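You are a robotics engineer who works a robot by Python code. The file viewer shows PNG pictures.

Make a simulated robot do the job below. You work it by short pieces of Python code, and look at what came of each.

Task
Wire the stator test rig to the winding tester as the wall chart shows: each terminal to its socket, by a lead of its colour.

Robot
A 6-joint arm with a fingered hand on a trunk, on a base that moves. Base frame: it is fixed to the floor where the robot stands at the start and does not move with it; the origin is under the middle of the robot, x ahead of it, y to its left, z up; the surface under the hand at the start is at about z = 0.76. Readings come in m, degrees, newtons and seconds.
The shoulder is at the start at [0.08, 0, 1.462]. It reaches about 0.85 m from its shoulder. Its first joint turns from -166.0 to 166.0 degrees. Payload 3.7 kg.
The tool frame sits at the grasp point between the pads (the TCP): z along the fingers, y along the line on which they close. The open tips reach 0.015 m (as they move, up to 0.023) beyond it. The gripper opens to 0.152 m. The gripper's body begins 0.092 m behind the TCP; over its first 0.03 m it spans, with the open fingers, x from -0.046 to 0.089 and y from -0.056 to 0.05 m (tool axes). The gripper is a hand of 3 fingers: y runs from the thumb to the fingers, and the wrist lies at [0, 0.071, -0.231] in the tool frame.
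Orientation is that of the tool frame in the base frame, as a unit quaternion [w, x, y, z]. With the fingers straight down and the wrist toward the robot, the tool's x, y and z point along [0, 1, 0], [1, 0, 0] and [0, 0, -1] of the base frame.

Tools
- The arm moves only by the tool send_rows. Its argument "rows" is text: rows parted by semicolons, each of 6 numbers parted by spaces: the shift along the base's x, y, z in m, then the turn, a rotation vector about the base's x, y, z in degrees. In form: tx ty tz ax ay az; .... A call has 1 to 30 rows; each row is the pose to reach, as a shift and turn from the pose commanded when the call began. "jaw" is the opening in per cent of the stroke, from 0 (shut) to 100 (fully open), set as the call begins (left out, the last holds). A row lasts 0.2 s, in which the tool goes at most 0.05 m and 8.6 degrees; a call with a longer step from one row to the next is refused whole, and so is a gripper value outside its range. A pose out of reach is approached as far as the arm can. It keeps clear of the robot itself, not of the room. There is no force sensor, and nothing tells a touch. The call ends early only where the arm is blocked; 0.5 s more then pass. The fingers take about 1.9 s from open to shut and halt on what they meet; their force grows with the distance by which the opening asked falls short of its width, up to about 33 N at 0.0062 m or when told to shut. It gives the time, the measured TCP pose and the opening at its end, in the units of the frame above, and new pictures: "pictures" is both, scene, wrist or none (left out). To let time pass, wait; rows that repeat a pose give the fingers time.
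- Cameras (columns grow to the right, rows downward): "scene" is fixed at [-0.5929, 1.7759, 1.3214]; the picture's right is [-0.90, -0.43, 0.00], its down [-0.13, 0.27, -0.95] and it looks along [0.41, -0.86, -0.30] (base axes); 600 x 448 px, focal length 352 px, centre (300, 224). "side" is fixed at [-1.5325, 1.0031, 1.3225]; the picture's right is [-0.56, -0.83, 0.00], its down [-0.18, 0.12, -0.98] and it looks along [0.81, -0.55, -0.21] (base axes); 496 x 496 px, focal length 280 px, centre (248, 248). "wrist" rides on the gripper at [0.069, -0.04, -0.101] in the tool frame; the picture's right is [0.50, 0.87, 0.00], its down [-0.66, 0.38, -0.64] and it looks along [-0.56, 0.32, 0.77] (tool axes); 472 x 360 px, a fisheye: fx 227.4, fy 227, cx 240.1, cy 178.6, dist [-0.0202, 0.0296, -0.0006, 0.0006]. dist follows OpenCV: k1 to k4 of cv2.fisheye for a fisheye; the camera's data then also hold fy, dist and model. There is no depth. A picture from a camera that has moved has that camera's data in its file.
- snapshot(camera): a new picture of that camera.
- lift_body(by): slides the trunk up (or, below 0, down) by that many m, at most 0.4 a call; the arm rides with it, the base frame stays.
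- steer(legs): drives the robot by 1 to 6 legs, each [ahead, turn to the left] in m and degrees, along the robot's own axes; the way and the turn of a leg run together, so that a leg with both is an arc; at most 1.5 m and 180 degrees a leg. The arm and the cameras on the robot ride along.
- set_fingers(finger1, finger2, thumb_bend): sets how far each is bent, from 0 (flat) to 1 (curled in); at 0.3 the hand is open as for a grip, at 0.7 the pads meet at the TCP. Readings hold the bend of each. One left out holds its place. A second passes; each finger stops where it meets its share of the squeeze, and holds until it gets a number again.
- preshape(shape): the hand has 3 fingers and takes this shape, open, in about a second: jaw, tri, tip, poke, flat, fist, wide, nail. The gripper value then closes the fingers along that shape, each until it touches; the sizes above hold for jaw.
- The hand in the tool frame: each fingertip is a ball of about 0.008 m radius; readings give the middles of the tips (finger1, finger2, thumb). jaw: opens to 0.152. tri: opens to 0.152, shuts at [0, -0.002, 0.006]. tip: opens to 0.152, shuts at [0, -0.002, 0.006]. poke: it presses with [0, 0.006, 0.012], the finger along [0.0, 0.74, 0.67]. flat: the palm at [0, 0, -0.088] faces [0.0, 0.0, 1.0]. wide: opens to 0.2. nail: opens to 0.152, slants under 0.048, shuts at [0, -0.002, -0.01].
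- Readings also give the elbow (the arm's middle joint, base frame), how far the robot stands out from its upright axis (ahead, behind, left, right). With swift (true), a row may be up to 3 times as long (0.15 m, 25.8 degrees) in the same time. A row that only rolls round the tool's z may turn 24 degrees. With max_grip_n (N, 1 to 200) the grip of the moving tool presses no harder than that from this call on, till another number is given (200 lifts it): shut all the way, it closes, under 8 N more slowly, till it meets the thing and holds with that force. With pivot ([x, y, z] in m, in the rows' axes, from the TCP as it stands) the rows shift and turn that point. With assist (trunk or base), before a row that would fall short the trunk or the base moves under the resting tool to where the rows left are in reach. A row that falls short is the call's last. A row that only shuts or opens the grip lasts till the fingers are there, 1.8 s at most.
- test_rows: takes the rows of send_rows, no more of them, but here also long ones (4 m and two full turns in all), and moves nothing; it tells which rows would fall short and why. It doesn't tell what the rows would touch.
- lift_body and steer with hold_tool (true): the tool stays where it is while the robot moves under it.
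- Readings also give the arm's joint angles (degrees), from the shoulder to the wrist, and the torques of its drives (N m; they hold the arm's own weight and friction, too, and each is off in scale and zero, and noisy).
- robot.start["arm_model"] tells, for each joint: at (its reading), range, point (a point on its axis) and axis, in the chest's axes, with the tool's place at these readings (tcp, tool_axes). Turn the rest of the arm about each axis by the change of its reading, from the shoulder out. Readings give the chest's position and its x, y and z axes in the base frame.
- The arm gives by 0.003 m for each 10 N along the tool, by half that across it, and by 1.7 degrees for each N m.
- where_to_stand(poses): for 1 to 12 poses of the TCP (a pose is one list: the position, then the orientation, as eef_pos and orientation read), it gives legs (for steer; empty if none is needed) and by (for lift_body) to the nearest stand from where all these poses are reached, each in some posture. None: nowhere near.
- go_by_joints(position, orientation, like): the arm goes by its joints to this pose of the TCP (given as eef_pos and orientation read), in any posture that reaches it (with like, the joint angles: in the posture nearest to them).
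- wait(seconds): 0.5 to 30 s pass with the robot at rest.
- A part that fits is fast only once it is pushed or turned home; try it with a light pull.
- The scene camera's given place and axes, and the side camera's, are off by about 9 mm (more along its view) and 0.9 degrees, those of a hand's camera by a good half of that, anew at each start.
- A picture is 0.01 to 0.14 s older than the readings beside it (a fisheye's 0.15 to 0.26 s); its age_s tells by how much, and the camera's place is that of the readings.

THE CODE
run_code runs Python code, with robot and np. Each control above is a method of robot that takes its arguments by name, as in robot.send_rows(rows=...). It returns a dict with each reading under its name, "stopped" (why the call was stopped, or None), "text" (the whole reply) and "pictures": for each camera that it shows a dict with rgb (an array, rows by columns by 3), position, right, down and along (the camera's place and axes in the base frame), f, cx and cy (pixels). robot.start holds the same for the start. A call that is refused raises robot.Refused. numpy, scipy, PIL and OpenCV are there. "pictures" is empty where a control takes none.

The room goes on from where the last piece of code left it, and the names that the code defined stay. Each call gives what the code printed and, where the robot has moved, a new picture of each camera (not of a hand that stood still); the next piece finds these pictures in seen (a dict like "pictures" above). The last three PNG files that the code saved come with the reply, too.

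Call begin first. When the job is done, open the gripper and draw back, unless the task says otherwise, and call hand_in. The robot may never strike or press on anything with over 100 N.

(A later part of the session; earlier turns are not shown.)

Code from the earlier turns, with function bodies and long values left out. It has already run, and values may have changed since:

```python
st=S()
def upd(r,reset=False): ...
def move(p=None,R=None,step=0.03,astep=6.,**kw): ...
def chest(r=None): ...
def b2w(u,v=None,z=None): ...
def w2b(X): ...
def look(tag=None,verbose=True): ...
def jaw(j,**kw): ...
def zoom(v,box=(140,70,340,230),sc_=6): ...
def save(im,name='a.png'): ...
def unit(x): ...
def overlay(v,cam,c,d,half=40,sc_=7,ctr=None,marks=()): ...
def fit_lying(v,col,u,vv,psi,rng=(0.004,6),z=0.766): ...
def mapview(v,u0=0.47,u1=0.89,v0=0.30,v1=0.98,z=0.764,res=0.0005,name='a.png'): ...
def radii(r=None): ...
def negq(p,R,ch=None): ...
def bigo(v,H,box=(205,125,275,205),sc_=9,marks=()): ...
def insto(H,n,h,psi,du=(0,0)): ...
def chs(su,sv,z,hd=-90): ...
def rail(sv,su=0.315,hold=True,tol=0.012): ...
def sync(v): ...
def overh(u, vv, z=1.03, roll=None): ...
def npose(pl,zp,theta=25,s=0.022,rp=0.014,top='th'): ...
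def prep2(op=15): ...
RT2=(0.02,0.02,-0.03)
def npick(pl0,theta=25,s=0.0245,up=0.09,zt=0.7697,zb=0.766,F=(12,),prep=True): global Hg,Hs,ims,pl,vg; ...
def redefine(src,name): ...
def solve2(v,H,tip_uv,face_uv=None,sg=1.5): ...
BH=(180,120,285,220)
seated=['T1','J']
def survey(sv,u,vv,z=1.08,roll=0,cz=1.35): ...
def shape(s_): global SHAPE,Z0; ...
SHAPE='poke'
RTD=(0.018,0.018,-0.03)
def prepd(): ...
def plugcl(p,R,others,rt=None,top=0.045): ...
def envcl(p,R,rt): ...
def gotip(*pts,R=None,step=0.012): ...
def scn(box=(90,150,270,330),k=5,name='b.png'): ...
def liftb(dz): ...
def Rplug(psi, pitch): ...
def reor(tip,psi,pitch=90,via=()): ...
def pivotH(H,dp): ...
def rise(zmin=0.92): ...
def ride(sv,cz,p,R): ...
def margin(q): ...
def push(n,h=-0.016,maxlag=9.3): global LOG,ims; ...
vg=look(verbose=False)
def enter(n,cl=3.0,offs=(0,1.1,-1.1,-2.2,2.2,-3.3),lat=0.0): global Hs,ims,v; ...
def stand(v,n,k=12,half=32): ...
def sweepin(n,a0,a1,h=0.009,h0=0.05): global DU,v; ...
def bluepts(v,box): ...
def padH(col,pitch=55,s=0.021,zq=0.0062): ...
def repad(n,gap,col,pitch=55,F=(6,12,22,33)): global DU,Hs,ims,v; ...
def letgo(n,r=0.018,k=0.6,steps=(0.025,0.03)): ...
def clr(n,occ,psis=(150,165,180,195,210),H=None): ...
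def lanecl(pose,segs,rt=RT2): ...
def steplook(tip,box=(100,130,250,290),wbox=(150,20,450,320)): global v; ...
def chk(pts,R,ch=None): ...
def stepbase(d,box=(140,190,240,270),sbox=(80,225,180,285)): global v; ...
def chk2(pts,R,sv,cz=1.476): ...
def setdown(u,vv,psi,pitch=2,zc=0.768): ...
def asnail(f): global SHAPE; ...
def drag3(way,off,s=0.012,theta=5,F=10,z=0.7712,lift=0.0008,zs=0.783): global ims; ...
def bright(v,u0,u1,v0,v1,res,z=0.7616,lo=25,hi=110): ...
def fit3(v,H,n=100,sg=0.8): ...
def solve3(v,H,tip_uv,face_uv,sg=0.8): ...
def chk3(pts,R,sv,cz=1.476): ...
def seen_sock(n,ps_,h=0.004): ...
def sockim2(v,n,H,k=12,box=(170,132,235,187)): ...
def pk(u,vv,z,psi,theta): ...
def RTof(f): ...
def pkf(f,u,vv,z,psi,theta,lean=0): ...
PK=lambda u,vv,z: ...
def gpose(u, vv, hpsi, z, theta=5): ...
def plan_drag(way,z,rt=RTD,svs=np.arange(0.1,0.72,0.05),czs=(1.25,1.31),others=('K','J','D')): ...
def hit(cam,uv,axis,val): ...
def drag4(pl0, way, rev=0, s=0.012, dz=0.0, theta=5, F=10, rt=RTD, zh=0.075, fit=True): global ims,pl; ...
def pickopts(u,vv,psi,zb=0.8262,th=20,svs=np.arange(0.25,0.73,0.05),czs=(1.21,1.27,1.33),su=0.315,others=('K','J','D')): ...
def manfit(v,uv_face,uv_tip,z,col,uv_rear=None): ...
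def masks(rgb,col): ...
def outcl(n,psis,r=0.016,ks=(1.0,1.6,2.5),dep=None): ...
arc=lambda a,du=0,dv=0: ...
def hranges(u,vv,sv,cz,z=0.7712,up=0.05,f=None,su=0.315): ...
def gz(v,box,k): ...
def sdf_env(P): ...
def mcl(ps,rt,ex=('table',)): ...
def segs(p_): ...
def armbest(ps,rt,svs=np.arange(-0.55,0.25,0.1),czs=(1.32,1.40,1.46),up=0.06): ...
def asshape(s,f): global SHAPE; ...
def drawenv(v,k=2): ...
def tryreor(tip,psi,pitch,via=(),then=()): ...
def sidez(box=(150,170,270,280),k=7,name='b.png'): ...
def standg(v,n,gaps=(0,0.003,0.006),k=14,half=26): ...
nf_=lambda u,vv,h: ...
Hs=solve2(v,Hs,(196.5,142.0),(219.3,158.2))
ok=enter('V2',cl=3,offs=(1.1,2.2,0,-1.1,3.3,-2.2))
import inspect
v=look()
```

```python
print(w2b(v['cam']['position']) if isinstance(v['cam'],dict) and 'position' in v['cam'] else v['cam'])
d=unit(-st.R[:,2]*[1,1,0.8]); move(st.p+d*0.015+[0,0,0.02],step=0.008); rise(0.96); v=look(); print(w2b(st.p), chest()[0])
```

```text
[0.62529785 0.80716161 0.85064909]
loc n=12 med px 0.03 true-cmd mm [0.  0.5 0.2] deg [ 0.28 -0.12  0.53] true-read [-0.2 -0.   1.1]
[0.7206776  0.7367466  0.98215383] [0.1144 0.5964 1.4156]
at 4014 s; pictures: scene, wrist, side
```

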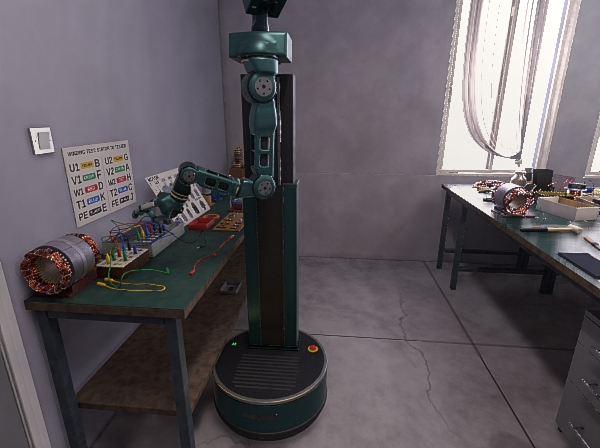

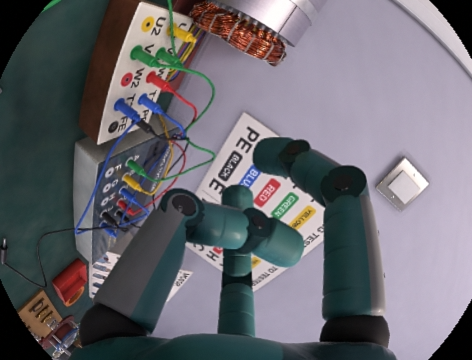

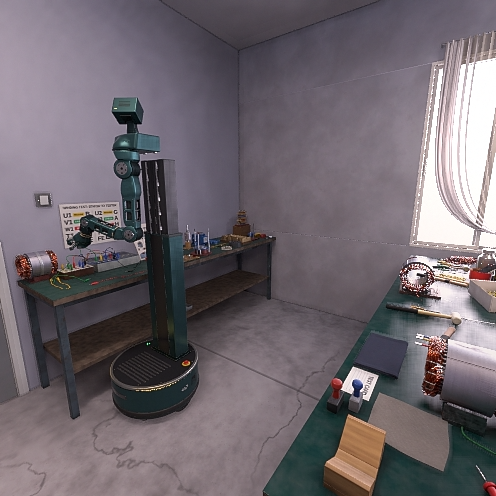

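```python
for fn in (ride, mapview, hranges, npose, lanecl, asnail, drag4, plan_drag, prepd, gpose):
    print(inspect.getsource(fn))
shape('jaw'); jaw(100); vo=survey(0.60,0.72,0.74,1.08,0,1.40)
save(mapview(vo,0.5,0.98,0.45,0.98,res=0.0006),'a.png')
```

```text
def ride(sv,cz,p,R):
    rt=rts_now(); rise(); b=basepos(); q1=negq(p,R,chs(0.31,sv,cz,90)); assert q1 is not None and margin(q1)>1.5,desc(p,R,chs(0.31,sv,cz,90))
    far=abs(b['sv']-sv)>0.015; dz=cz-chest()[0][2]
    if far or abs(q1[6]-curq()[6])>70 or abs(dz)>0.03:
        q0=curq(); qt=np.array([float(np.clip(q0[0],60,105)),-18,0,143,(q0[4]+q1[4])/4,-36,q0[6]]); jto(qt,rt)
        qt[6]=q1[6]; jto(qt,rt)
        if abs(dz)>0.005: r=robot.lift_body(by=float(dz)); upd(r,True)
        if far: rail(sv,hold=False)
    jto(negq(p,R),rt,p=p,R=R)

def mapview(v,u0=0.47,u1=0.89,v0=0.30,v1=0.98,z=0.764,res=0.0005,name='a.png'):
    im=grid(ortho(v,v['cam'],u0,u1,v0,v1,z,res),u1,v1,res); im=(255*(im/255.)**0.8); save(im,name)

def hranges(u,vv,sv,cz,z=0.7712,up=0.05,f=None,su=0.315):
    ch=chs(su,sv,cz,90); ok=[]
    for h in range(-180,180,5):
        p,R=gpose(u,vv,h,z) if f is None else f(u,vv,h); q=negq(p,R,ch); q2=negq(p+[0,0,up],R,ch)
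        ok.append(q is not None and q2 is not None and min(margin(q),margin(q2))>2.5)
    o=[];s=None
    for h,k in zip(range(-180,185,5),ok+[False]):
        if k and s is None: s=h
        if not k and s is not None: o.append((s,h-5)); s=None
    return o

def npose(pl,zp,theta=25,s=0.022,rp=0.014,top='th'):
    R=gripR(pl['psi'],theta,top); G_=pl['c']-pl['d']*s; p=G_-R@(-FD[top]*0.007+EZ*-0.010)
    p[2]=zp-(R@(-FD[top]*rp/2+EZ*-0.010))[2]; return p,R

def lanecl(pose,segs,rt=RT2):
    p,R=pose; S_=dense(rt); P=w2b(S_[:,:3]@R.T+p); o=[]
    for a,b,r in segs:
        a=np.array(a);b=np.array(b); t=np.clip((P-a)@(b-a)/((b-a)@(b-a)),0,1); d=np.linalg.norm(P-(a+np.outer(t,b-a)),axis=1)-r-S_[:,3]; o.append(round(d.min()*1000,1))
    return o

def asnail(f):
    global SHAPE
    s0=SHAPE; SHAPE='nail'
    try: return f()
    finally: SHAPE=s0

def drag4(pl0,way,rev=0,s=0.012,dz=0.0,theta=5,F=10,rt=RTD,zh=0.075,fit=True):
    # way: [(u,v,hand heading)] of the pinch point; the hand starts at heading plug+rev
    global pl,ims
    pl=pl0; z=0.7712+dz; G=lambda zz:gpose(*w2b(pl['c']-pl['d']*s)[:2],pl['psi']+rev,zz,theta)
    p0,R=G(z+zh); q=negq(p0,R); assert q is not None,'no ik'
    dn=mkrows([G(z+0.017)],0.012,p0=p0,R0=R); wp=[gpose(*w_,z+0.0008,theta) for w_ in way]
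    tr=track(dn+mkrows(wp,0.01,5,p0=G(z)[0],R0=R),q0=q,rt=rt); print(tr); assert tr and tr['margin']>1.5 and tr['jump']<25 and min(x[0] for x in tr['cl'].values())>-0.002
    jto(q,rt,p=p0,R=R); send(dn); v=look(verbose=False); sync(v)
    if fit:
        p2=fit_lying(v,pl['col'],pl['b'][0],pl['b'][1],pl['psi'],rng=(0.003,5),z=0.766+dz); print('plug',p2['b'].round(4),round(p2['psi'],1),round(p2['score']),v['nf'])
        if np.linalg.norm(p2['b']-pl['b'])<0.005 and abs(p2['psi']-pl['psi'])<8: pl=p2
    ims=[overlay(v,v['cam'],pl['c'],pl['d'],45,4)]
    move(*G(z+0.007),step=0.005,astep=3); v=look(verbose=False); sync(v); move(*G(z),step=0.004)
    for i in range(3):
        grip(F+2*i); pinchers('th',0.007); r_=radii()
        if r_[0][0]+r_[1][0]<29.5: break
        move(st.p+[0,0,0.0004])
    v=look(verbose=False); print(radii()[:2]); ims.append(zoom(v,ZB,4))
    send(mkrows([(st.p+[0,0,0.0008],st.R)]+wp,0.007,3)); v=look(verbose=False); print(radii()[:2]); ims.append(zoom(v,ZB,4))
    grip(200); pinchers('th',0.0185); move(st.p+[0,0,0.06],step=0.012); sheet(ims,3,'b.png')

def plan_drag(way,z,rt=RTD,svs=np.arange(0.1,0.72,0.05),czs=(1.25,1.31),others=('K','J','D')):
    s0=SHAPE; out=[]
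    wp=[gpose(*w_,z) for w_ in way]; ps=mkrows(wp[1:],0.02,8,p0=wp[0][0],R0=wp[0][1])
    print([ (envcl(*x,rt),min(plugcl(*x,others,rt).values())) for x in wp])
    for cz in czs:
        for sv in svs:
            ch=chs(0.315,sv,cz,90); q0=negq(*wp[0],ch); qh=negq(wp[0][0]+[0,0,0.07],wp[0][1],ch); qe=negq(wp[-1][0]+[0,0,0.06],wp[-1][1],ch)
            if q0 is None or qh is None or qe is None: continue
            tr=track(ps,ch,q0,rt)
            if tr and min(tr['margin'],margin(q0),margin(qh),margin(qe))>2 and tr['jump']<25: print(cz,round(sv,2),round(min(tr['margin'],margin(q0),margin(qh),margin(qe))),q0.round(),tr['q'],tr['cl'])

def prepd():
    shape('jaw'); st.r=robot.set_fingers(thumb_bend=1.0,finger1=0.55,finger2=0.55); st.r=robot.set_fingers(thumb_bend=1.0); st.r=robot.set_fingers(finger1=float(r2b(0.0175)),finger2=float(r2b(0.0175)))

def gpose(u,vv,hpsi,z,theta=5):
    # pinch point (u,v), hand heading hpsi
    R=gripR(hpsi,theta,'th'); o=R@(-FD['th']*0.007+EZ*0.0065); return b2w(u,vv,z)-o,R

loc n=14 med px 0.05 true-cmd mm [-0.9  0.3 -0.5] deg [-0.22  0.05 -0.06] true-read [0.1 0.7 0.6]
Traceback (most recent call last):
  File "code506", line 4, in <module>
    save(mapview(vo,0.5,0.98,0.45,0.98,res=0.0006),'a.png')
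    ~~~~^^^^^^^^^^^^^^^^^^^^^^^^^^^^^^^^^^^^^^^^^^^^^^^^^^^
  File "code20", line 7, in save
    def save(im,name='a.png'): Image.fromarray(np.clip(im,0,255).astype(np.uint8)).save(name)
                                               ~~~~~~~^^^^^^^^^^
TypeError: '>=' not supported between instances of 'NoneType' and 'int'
at 4026 s; pictures: scene, wrist, side, a.png
```

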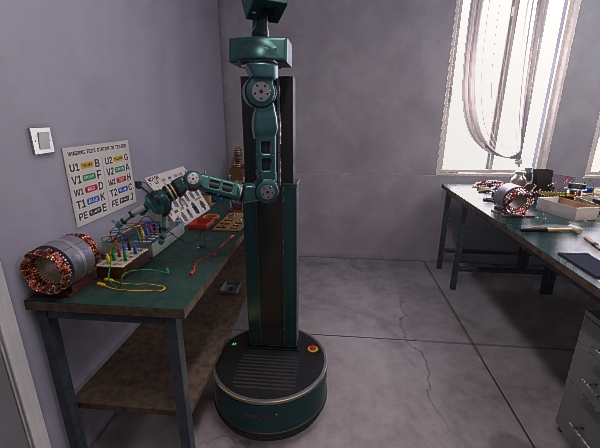

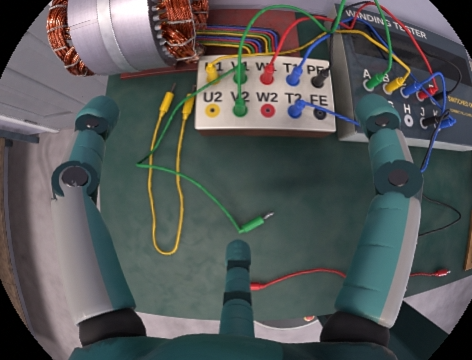

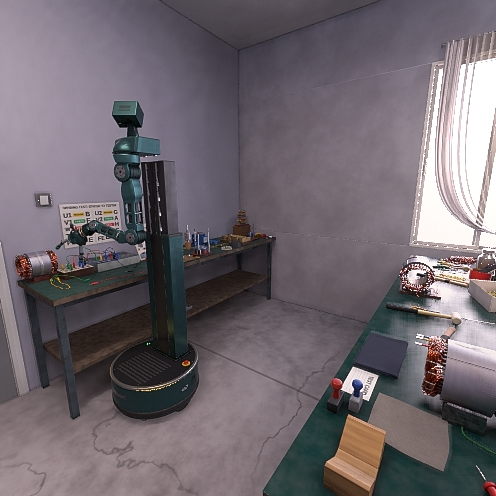

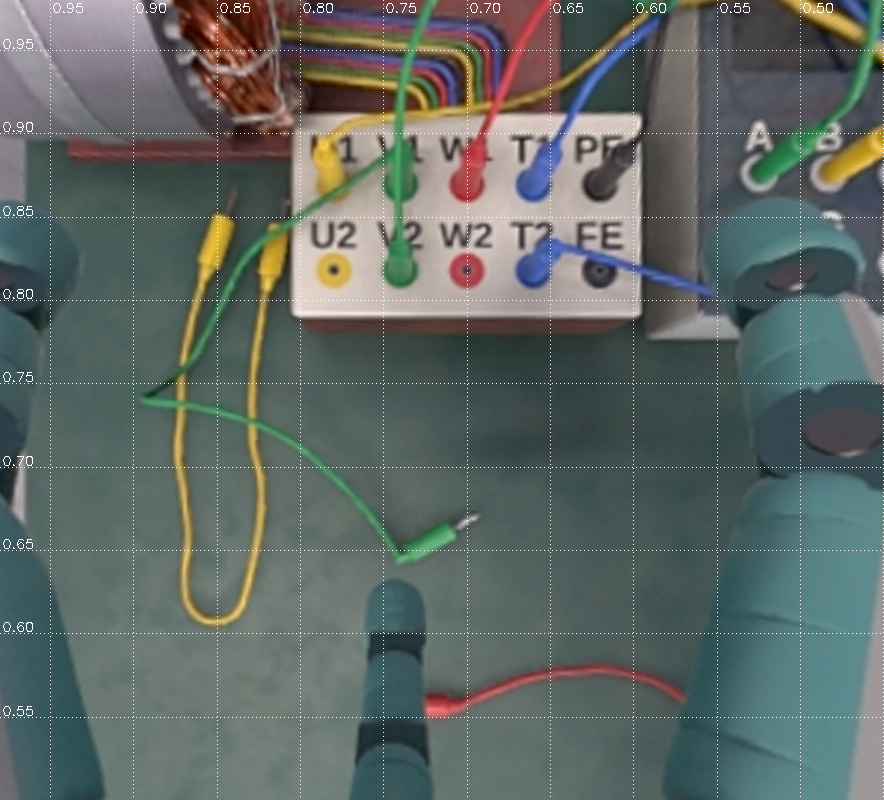

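```python
pl=fit_lying(vo,'green',0.660,0.709,-62,rng=(0.006,10)); print(pl['b'],pl['psi'],pl['score'])
vo1=vo; vo2=overh(0.66,0.66,1.02,0)
pl=fit_lying(vo2,'green',pl['b'][0],pl['b'][1],pl['psi'],rng=(0.004,6)); print(pl['b'],pl['psi'],pl['score'],vo2['nf'])
mapview(vo1,0.6,0.8,0.66,0.92,res=0.0005,name='a.png'); mapview(vo2,0.6,0.8,0.66,0.92,res=0.0005,name='b.png')
for sv in (0.3,0.36,0.42,0.5,0.6,0.7): print(sv,hranges(0.66,0.71,sv,1.35,f=nf_,up=0.1))
```

```text
[0.66347976 0.70858279 0.766     ] -61.44959556966894 49.44313049316406
loc n=15 med px 0.04 true-cmd mm [0.3 1.  1.1] deg [ 0.24  0.14 -0.  ] true-read [-0.5  0.3 -0.9]
[0.66316045 0.70951528 0.766     ] -60.66594261701911 51.95713424682617 15
0.3 [(0, 40), (60, 100)]
0.36 [(-20, 40), (55, 110)]
0.42 [(-40, 30), (50, 120)]
0.5 [(-55, 25), (40, 120)]
0.6 [(-65, 10), (25, 100)]
0.7 [(-80, -5), (10, 80)]
at 4028 s; pictures: scene, wrist, side, a.png, b.png
```

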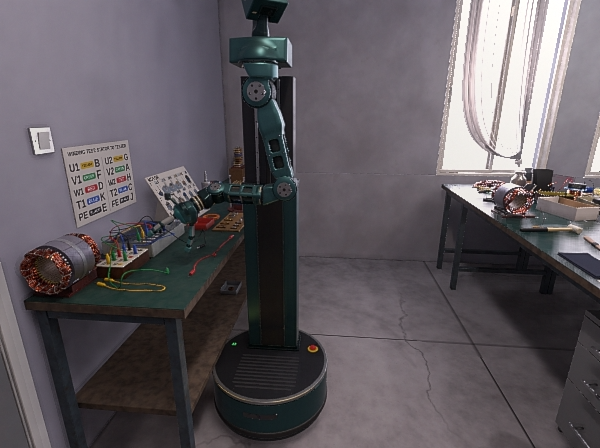

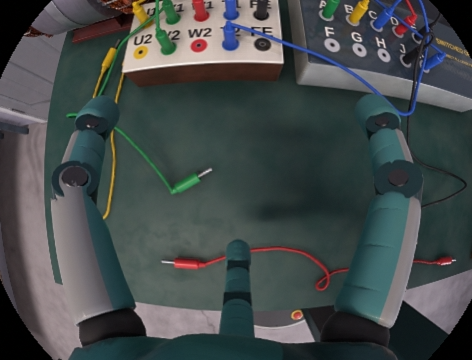

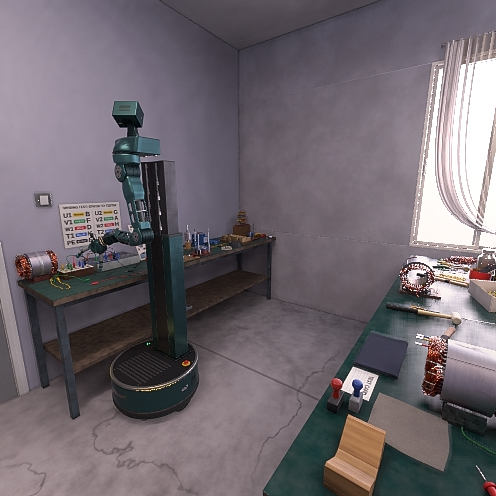

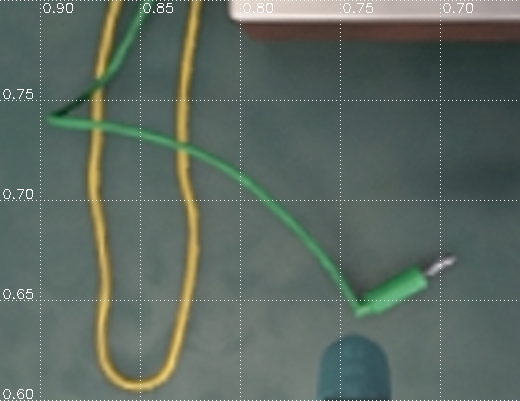

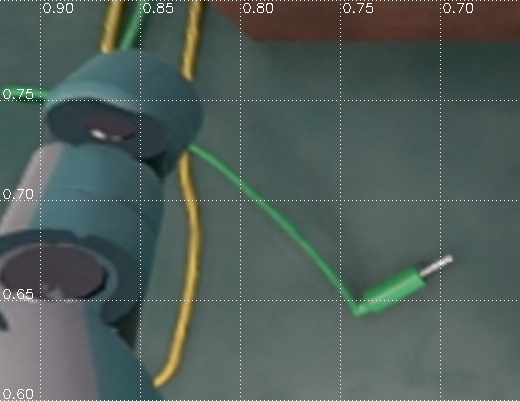

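```python
for zc in (0.763,0.775,0.79):
    cs=[((0.645,0.741,0.766),(0.682,0.772,zc),0.0016),((0.682,0.772,zc),(0.712,0.80,zc+(zc-0.763)*0.5),0.0016)]
    print(zc,'nail',[asnail(lambda: lanecl(npose(pl,z,21,0.021),cs)) for z in (0.7697,0.78,0.79,0.81)])
    for rev in (0,-30,30,180):
        G=lambda zz:gpose(*w2b(pl['c']-pl['d']*0.012)[:2],pl['psi']+rev,zz,5)
        print('   drag',rev,[lanecl(G(z),cs,RTD) for z in (0.7712,0.78,0.79,0.81)])
for sv in (0.5,0.6,0.7): print(sv,hranges(0.657,0.72,sv,1.31),hranges(0.66,0.64,sv,1.31))
print(SHAPE,RT2,RTD)
```

```text
0.763 nail [[np.float64(-0.4), np.float64(5.4)], [np.float64(8.6), np.float64(13.6)], [np.float64(17.5), np.float64(22.3)], [np.float64(36.4), np.float64(41.1)]]
   drag 0 [[np.float64(13.7), np.float64(22.4)], [np.float64(18.8), np.float64(28.5)], [np.float64(25.2), np.float64(36.4)], [np.float64(41.3), np.float64(53.1)]]
   drag -30 [[np.float64(9.0), np.float64(33.9)], [np.float64(13.8), np.float64(38.6)], [np.float64(20.8), np.float64(44.9)], [np.float64(38.2), np.float64(58.9)]]
   drag 30 [[np.float64(4.8), np.float64(22.8)], [np.float64(12.0), np.float64(28.8)], [np.float64(20.0), np.float64(36.4)], [np.float64(37.8), np.float64(52.4)]]
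   drag 180 [[np.float64(19.4), np.float64(37.4)], [np.float64(22.4), np.float64(40.2)], [np.float64(28.1), np.float64(44.5)], [np.float64(43.3), np.float64(56.8)]]
0.775 nail [[np.float64(-6.8), np.float64(-4.1)], [np.float64(0.8), np.float64(4.0)], [np.float64(10.0), np.float64(12.0)], [np.float64(29.3), np.float64(29.7)]]
   drag 0 [[np.float64(9.9), np.float64(16.0)], [np.float64(15.7), np.float64(20.5)], [np.float64(22.7), np.float64(27.0)], [np.float64(38.2), np.float64(43.1)]]
   drag -30 [[np.float64(9.0), np.float64(29.6)], [np.float64(13.8), np.float64(32.5)], [np.float64(20.8), np.float64(37.5)], [np.float64(38.2), np.float64(50.3)]]
   drag 30 [[np.float64(1.5), np.float64(17.0)], [np.float64(8.8), np.float64(21.0)], [np.float64(17.4), np.float64(27.4)], [np.float64(34.9), np.float64(42.7)]]
   drag 180 [[np.float64(19.0), np.float64(35.3)], [np.float64(21.2), np.float64(36.7)], [np.float64(26.2), np.float64(39.5)], [np.float64(40.5), np.float64(48.9)]]
0.79 nail [[np.float64(-7.5), np.float64(-7.2)], [np.float64(-8.7), np.float64(-7.7)], [np.float64(-0.7), np.float64(0.1)], [np.float64(16.1), np.float64(16.1)]]
   drag 0 [[np.float64(5.9), np.float64(8.3)], [np.float64(9.4), np.float64(12.8)], [np.float64(15.4), np.float64(17.9)], [np.float64(30.6), np.float64(30.8)]]
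   drag -30 [[np.float64(9.0), np.float64(26.1)], [np.float64(13.8), np.float64(28.0)], [np.float64(20.8), np.float64(30.7)], [np.float64(37.7), np.float64(40.5)]]
   drag 30 [[np.float64(-4.3), np.float64(12.2)], [np.float64(3.1), np.float64(14.9)], [np.float64(11.5), np.float64(18.5)], [np.float64(28.5), np.float64(31.1)]]
   drag 180 [[np.float64(18.8), np.float64(35.6)], [np.float64(19.9), np.float64(35.1)], [np.float64(23.4), np.float64(35.7)], [np.float64(35.2), np.float64(41.3)]]
0.5 [(-60, 20), (45, 125)] [(-65, 10), (35, 110)]
0.6 [(-65, 10), (30, 105)] [(-75, -5), (20, 90)]
0.7 [(-80, -10), (15, 85)] [(-95, -20), (0, 75)]
jaw (0.02, 0.02, -0.03) (0.018, 0.018, -0.03)
at 4028 s; pictures: none, as the robot has not moved
```

```python
prepd(); g0=w2b(pl['c']-pl['d']*0.012)
way=[(0.665,0.68,-75),(0.68,0.63,-92)]
ride(0.70,1.31,*gpose(g0[0],g0[1],pl['psi'],0.8462))
drag4(pl,way)
shape('jaw'); jaw(100); vo=overh(0.69,0.66,1.02,0); mapview(vo,0.55,0.85,0.5,0.92,res=0.0005,name='a.png')
```

```text
base {'u': 0.312, 'v': 0.621, 'hd': 90.3, 'su': 0.311, 'sv': 0.702, 'z': 1.309}
{'margin': np.float64(13.7), 'jump': np.float64(3.9), 'q': array([  88.,   13.,    0.,   89.,  -46., -101.,  -95.]), 'cl': {'arm': (0.163, 'rig'), 'fing': (0.003, 'table'), 'body': (0.085, 'tester')}}
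plug [0.6634 0.7082 0.766 ] -58.2 28 4
[(11.7, 9.8), (13.9, 8.6)]
[(11.7, 9.8), (13.9, 8.6)]
Traceback (most recent call last):
  File "code509", line 5, in <module>
    shape('jaw'); jaw(100); vo=overh(0.69,0.66,1.02,0); mapview(vo,0.55,0.85,0.5,0.92,res=0.0005,name='a.png')
                               ~~~~~^^^^^^^^^^^^^^^^^^
  File "code99", line 9, in overh
    _,ro,p,R,q=min(c,key=lambda t:t[0]); lw=lowest(q0,q,(0.084,)*3); assert lw.min()>min(lw[0],lw[-1])-0.03,lw
                                                                            ^^^^^^^^^^^^^^^^^^^^^^^^^^^^^^^
AssertionError: [0.821 0.805 0.799 0.788 0.781 0.778 0.778 0.781 0.786 0.794 0.803 0.814
 0.827 0.831 0.82  0.816 0.821]
at 4067 s; pictures: scene, wrist, side, b.png
```

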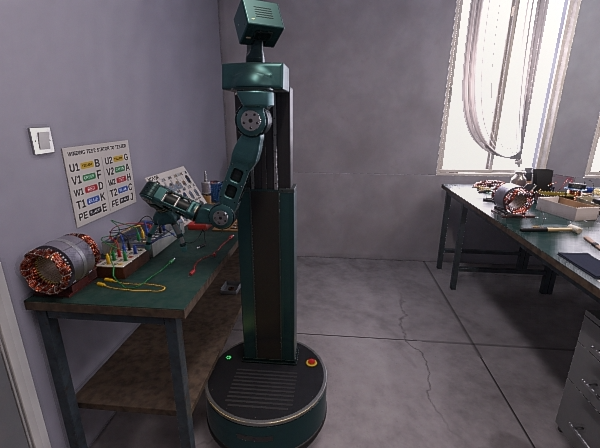

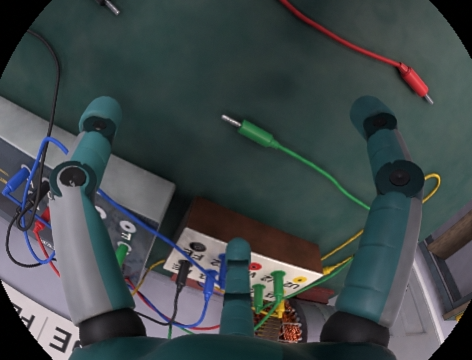

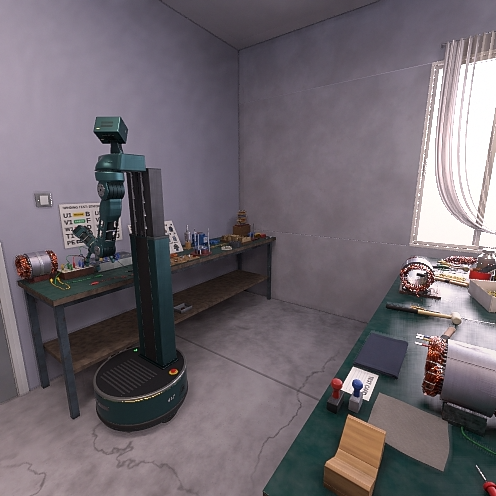

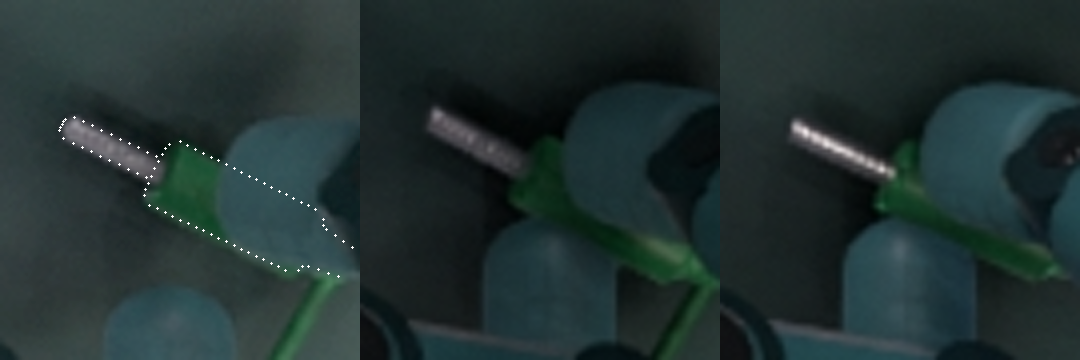

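```python
v=look(); sync(v); pl=fit_lying(v,'green',0.68,0.618,-92,rng=(0.008,10)); print(pl['b'],pl['psi'],pl['score'],v['nf'])
save(overlay(v,v['cam'],pl['c'],pl['d'],60,5),'a.png')
for sv in (0.62,0.66,0.70,0.72):
    for cz in (1.31,1.35): print(sv,cz,hranges(pl['b'][0],pl['b'][1],sv,cz,f=nf_,up=0.1))
print(asnail(lambda: envcl(*npose(pl,0.7697,21,0.021),RT2)), asnail(lambda: plugcl(*npose(pl,0.7697,21,0.021),seated,RT2)))
```

```text
loc n=4 med px 0.04 true-cmd mm [-0.3 -0.3  0.6] deg [ 0.05  0.08 -0.05] true-read [ 0.9 -0.4 -0.6]
[0.68048651 0.61994552 0.766     ] -90.77531655185899 53.414974212646484 4
0.62 1.31 [(-75, -10), (10, 75)]
0.62 1.35 [(-80, -5), (5, 80)]
0.66 1.31 [(-85, -15), (0, 70)]
0.66 1.35 [(-90, -15), (0, 75)]
0.7 1.31 [(-90, -20), (-5, 45), (60, 65)]
0.7 1.35 [(-95, -20), (-5, 45), (60, 70)]
0.72 1.31 [(-95, -25), (-5, 25)]
0.72 1.35 [(-100, -20), (-10, 25)]
{'table': 0} {'T1': np.float64(93.8), 'J': np.float64(183.8), 'PE': np.float64(100.0), 'B': np.float64(167.9), 'U1': np.float64(130.9), 'K': np.float64(211.6), 'W1': np.float64(97.8), 'D': np.float64(213.3), 'V1': np.float64(110.8), 'E': np.float64(237.9), 'C': np.float64(191.4), 'T2': np.float64(50.5), 'A': np.float64(142.6), 'V2': np.float64(75.7)}
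at 4067 s; pictures: scene, wrist, side, a.png
```

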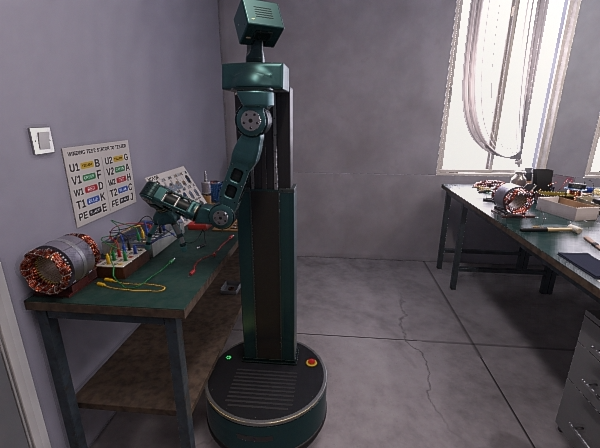

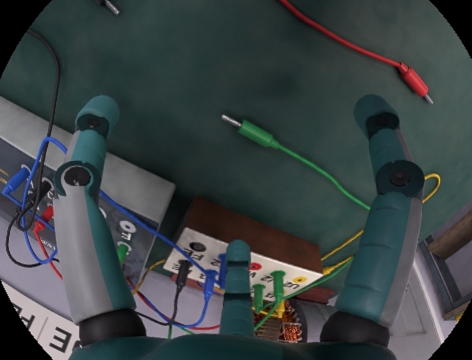

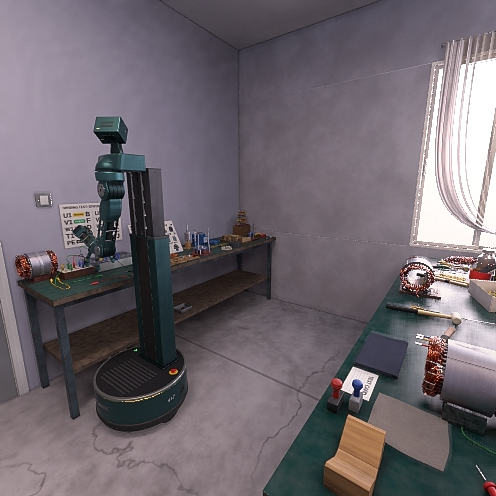

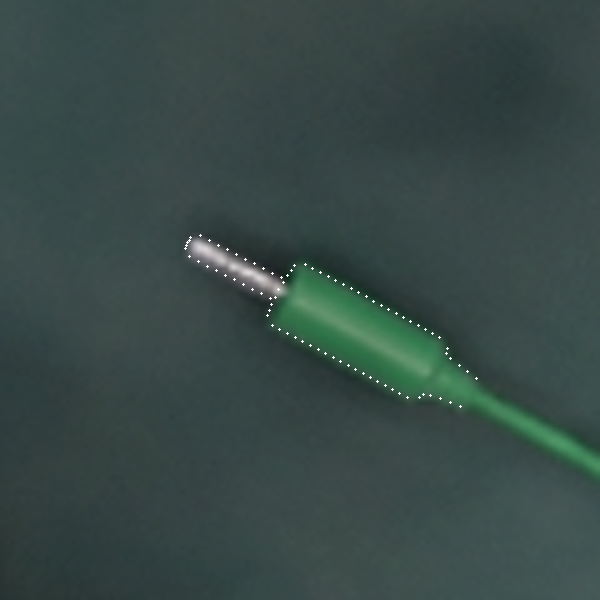

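```python
r=robot.lift_body(by=float(1.35-chest()[0][2])); upd(r,True)
prep2(); ride(0.702,1.35,*npose(pl,0.89,21,0.021)); npick(pl,theta=21,s=0.022,up=0.10,zt=0.7697); print(Hs['x'].round(1))
```

```text
{'margin': np.float64(7.1), 'jump': np.float64(4.3), 'q': array([ 78.,  16.,   0.,  64., -59., -97., -75.]), 'cl': {'arm': (0.122, 'rig'), 'fing': (0.002, 'table'), 'body': (0.071, 'table')}}
plug [0.6801 0.6199 0.766 ] -89.9 38 nf 5
offset [ 0.2 -0.4  0.4] plug [0.6797 0.6205 0.766 ] -89.4 40
lag 0.4 torque -1.0
 close 8 [(17.5, -9.0), (16.6, -8.3)]
 close 10 [(14.9, -7.2), (14.9, -9.0)]
 close 12 [(13.7, -6.2), (14.1, -7.7)]
on table [-4.6  3.  24.3 69.3  2.8] 39
[(11.7, -0.9), (12.9, -0.4), (-29.5, -41.1)]
held [-15.9   0.1  30.1  63.4  -3.6] 31 [(11.7, -0.9), (12.9, -0.4)]
[-15.9   0.1  30.1  63.4  -3.6]
at 4109 s; pictures: scene, wrist, side, b.png, a.png
```

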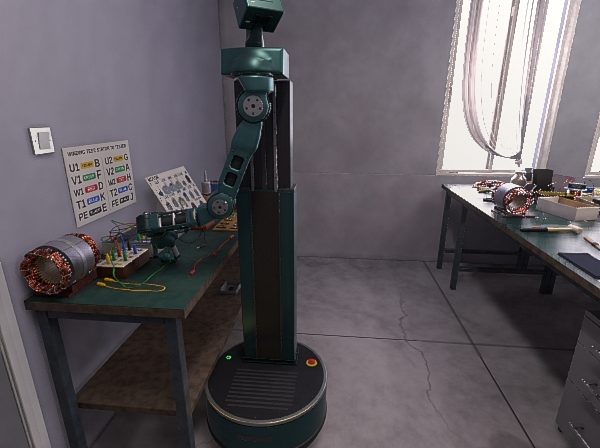

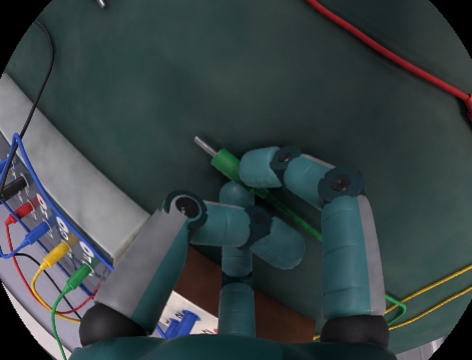

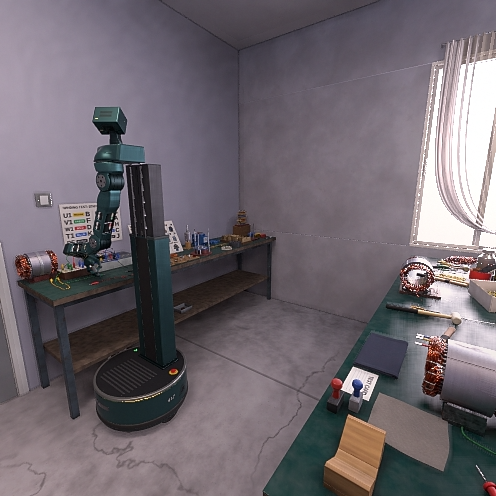

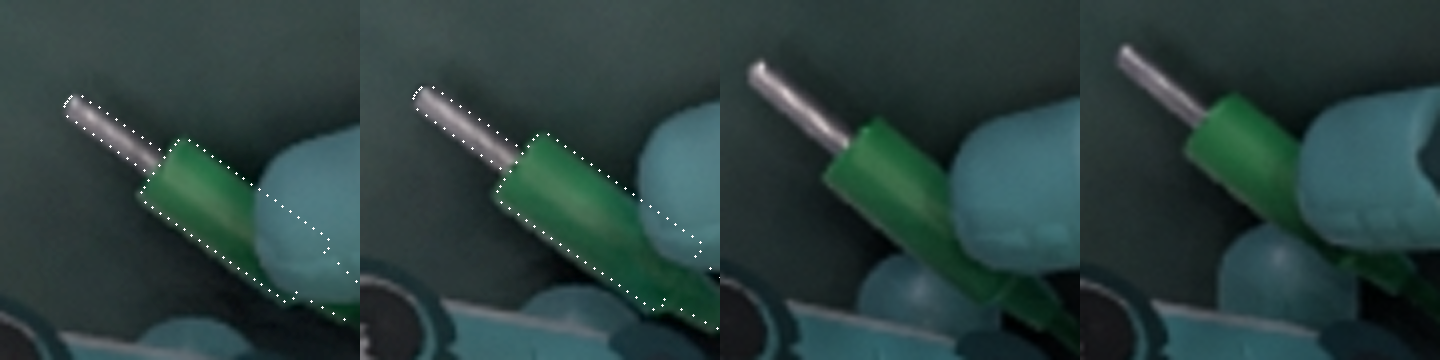

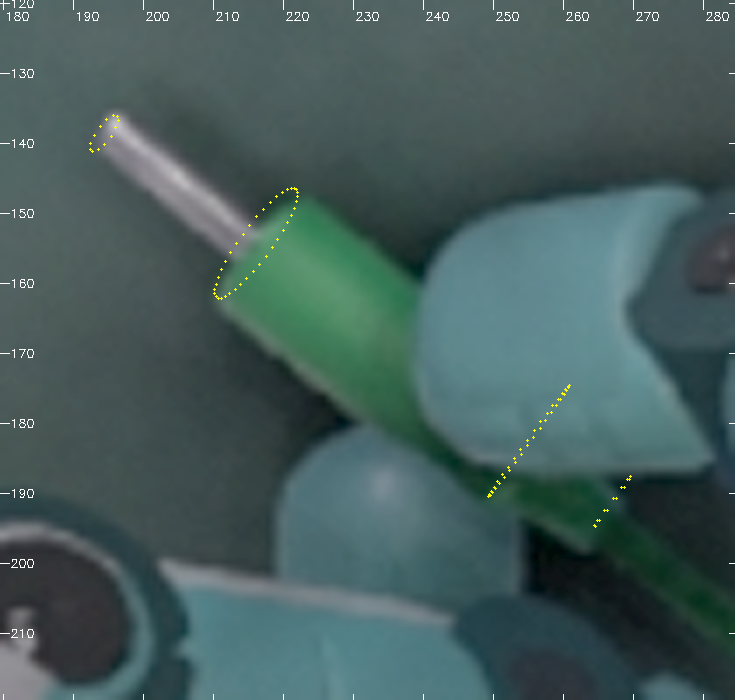

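```python
Hs=solve2(vg,Hs,(194.8,138.4),(216.7,155.0)); print(Hs['x'].round(1)); save(bigo(vg,Hs,BH,7),'a.png')
```

```text
held [-15.7   0.   29.8  63.3  -3.2]
[-15.7   0.   29.8  63.3  -3.2]
        if g>2.3 and d<-16.5: click=True
        if e[2]>maxlag or d<-23: break
        h-=0.0015 if click else 0.002
    ims=ims[-4:]; sheet(ims,4,'a.png'); print('click, bottomed' if done else 'click?' if click else 'NO CLICK'); return done

at 4109 s; pictures: a.png
```

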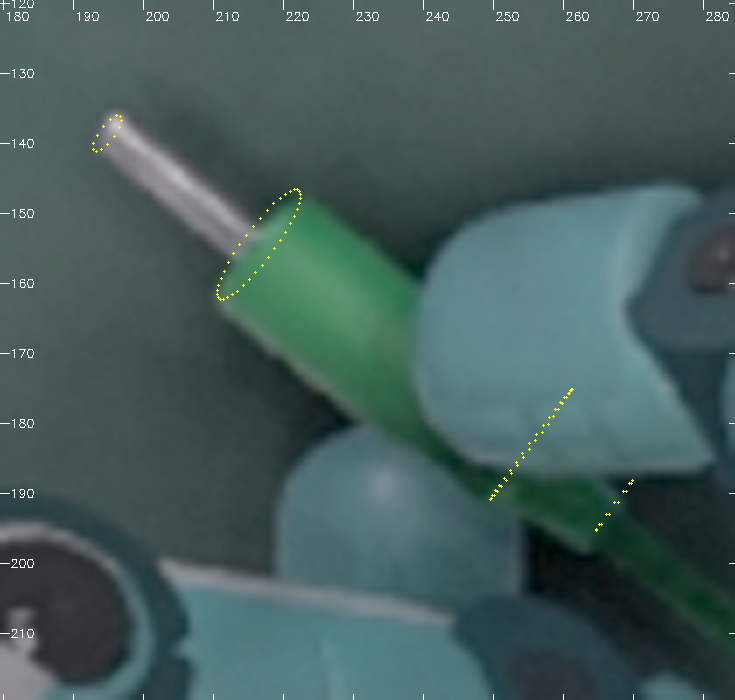

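```python
gotip((0.69,0.605,0.83)); liftb(1.477-chest()[0][2])
for tip,psi,pit in (((0.76,0.66,1.06),-60,0),((0.85,0.66,1.15),-40,0)):
    print(tryreor(tip,psi,pit))
reor((0.76,0.66,1.06),-60,0); v=look(verbose=False); scn((60,150,240,330))
```

```text
[0.69  0.605 0.83 ] [  77.   15.    0.   83.  -62. -105.  -91.] [(11.7, -0.9), (12.9, -0.4)]
chest 1.473 [0.69  0.605 0.953] [(11.7, -0.9), (12.9, -0.4)]
{'margin': np.float64(9.8), 'jump': np.float64(3.2), 'q': array([  68.,   20.,    0.,   95.,  -68.,  -98., -121.]), 'cl': {'arm': (0.262, 'wall'), 'fing': (0.177, 'rig'), 'body': (0.223, 'wall')}}
{'margin': np.float64(10.2), 'jump': np.float64(4.3), 'q': array([  74.,   29.,    0.,  102.,  -55.,  -85., -144.]), 'cl': {'arm': (0.236, 'wall'), 'fing': (0.158, 'wall'), 'body': (0.162, 'wall')}}
[0.76 0.66 1.06] [  68.   20.    0.   95.  -68.  -98. -121.] [(11.7, -0.9), (12.9, -0.4)]
at 4116 s; pictures: scene, wrist, side, b.png
```

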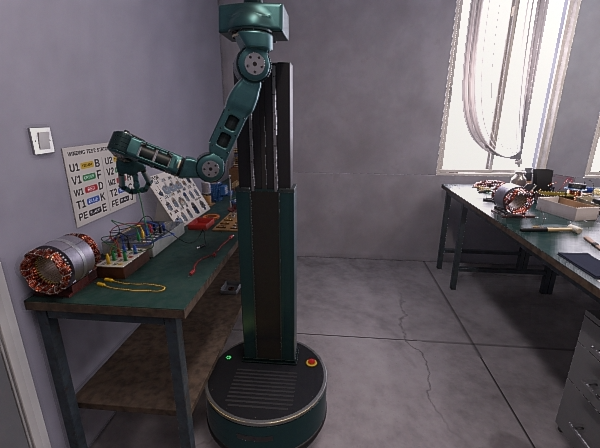

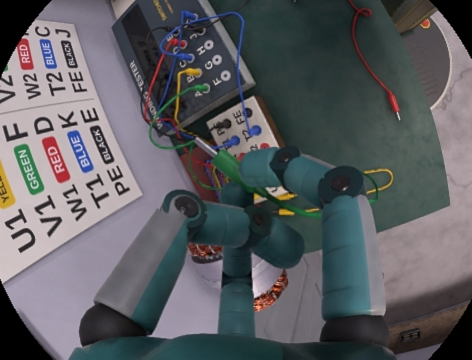

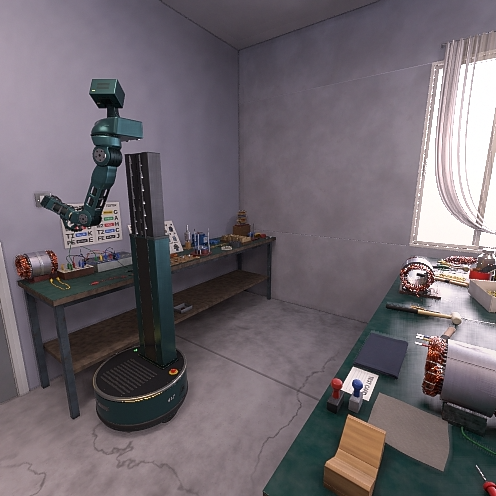

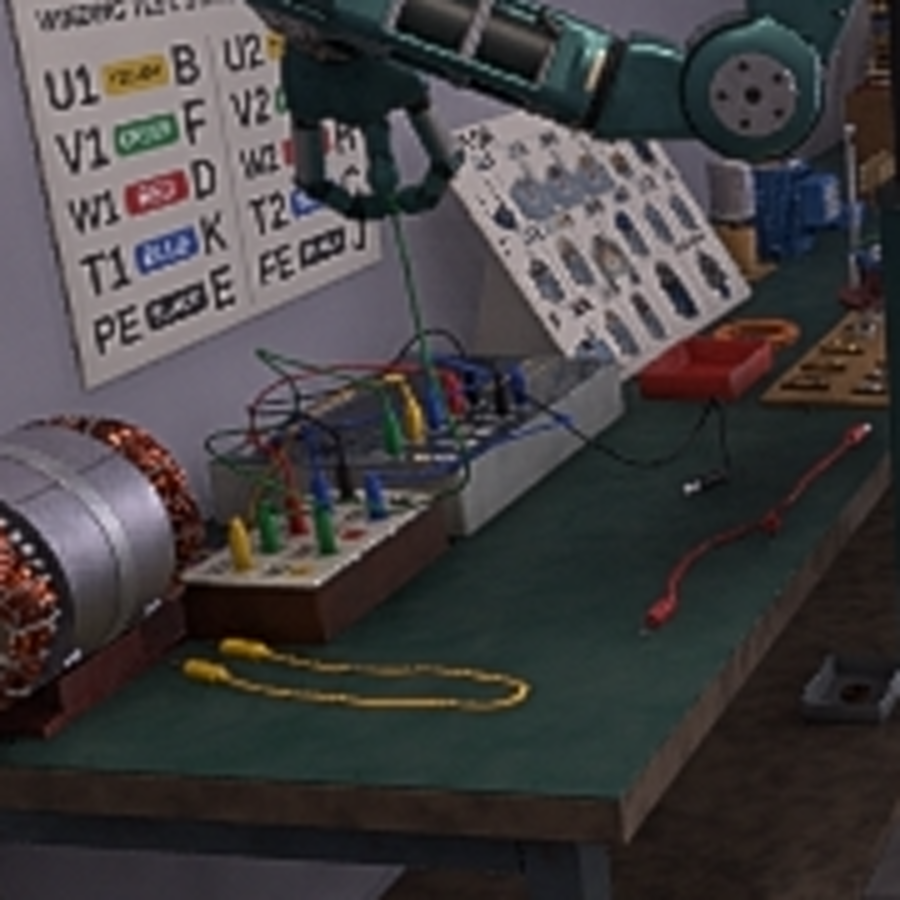

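```python
clr('F',seated,(165,180,195,210))
for cz in (1.36,1.416,1.47):
    for sv in (0.35,0.42,0.5,0.55,0.6):
        o=[]
        for ps_ in (170,180,190,200):
            p,R=insto(Hs,'F',-0.02,ps_); q=negq(p,R,chs(0.312,sv,cz,90)); o.append(None if q is None else round(margin(q)))
        R=Rplug(-40,0); 
        for t in ((0.935,0.64,1.19),(0.955,0.6,1.04)):
            q=negq(b2w(*t)-R@Hs['tip'],R,chs(0.312,sv,1.473,90)); o.append(None if q is None else round(margin(q)))
        print(cz,sv,o)
```

```text
F 165 {} {'tester': 13}
F 180 {} {'tester': 13}
F 195 {} {'tester': 10}
F 210 {} {'tester': 5}
1.36 0.35 [44, 46, 46, 46, None, None]
1.36 0.42 [44, 45, 45, 43, None, None]
1.36 0.5 [44, 44, 41, 35, 29, None]
1.36 0.55 [43, 37, 32, 27, 30, 30]
1.36 0.6 [34, 28, 23, 19, 31, 43]
1.416 0.35 [58, 59, 60, 59, None, None]
1.416 0.42 [57, 58, 55, 49, None, None]
1.416 0.5 [52, 46, 41, 35, 29, None]
1.416 0.55 [43, 37, 32, 27, 30, 30]
1.416 0.6 [34, 28, 23, 19, 31, 43]
1.47 0.35 [30, 40, 43, 43, None, None]
1.47 0.42 [48, 51, 52, 49, None, None]
1.47 0.5 [52, 46, 41, 35, 29, None]
1.47 0.55 [43, 37, 32, 27, 30, 30]
1.47 0.6 [34, 28, 23, 19, 31, 43]
at 4116 s; pictures: none, as the robot has not moved
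```

```python
rail(0.57)
print(tryreor((0.85,0.68,1.16),-40,0,then=((0.935,0.66,1.19),(0.955,0.64,1.12))))
reor((0.85,0.68,1.16),-40,0); gotip((0.935,0.66,1.19)); v=look(verbose=False); scn((40,130,220,310))
```

```text
base {'u': 0.315, 'v': 0.497, 'hd': 90.1, 'su': 0.312, 'sv': 0.573, 'z': 1.472}
{'margin': np.float64(8.3), 'jump': np.float64(3.8), 'q': array([  67.,   51.,    0.,   50.,  -63.,  -76., -116.]), 'cl': {'arm': (0.131, 'wall'), 'fing': (0.053, 'wall'), 'body': (0.057, 'wall')}}
[0.85 0.68 1.16] [  57.   38.    0.   85.  -65.  -94. -132.] [(11.7, -0.9), (12.9, -0.4)]
[0.935 0.66  1.19 ] [  64.   52.    0.   64.  -62.  -85. -128.] [(11.7, -0.9), (12.9, -0.4)]
at 4125 s; pictures: scene, wrist, side, b.png
```

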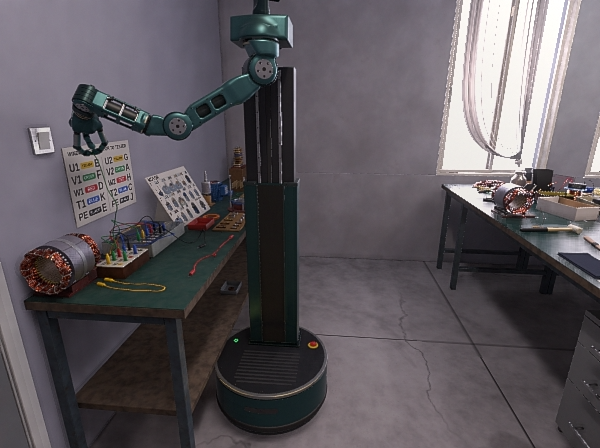

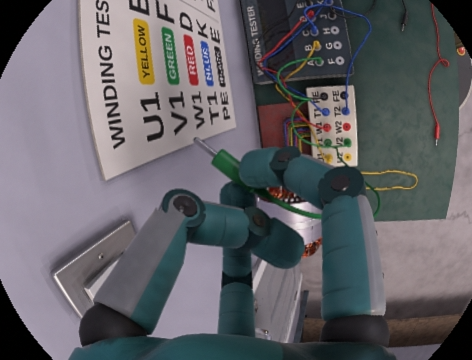

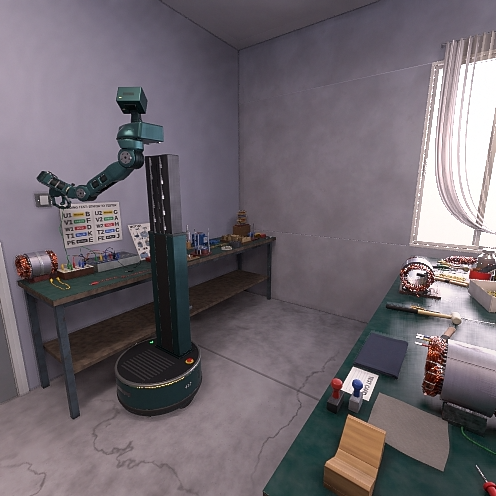

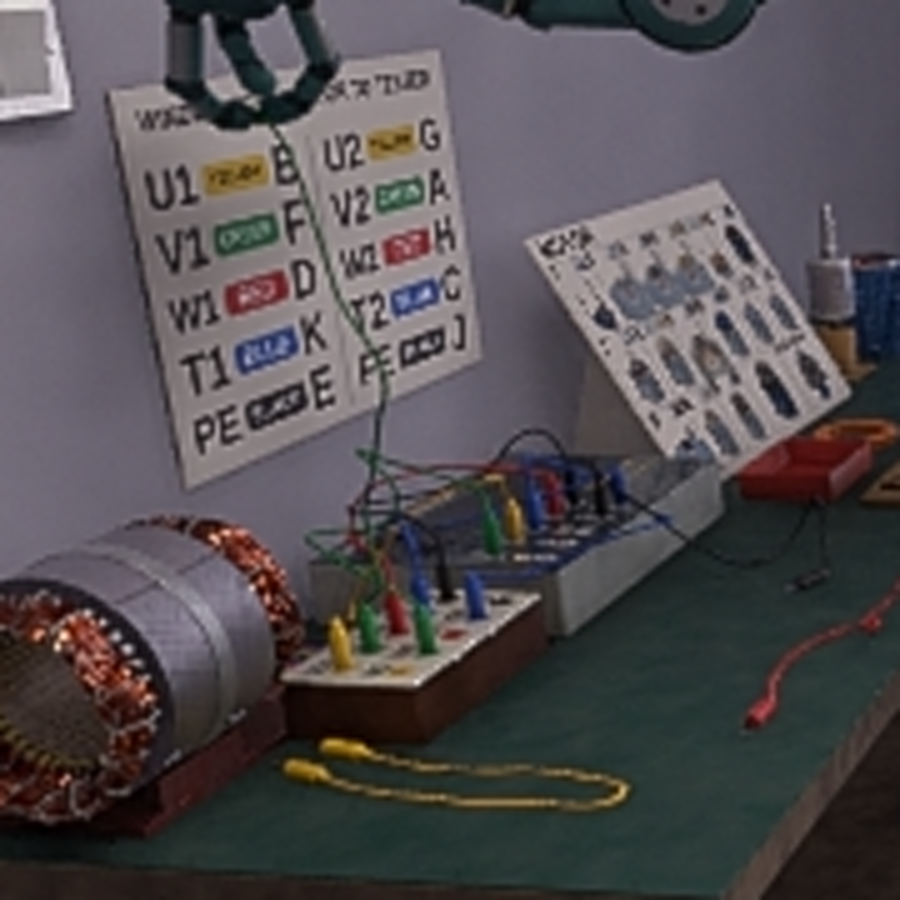

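```python
gotip((0.955,0.61,1.16),(0.958,0.56,1.10)); v=look(verbose=False); scn((40,130,220,310)); save(zoom(v,(200,0,440,240),3.5),'a.png')
```

```text
[0.958 0.56  1.1  ] [  75.   44.    0.   60.  -59.  -71. -122.] [(11.7, -0.9), (12.9, -0.4)]
at 4128 s; pictures: scene, wrist, side, b.png, a.png
```

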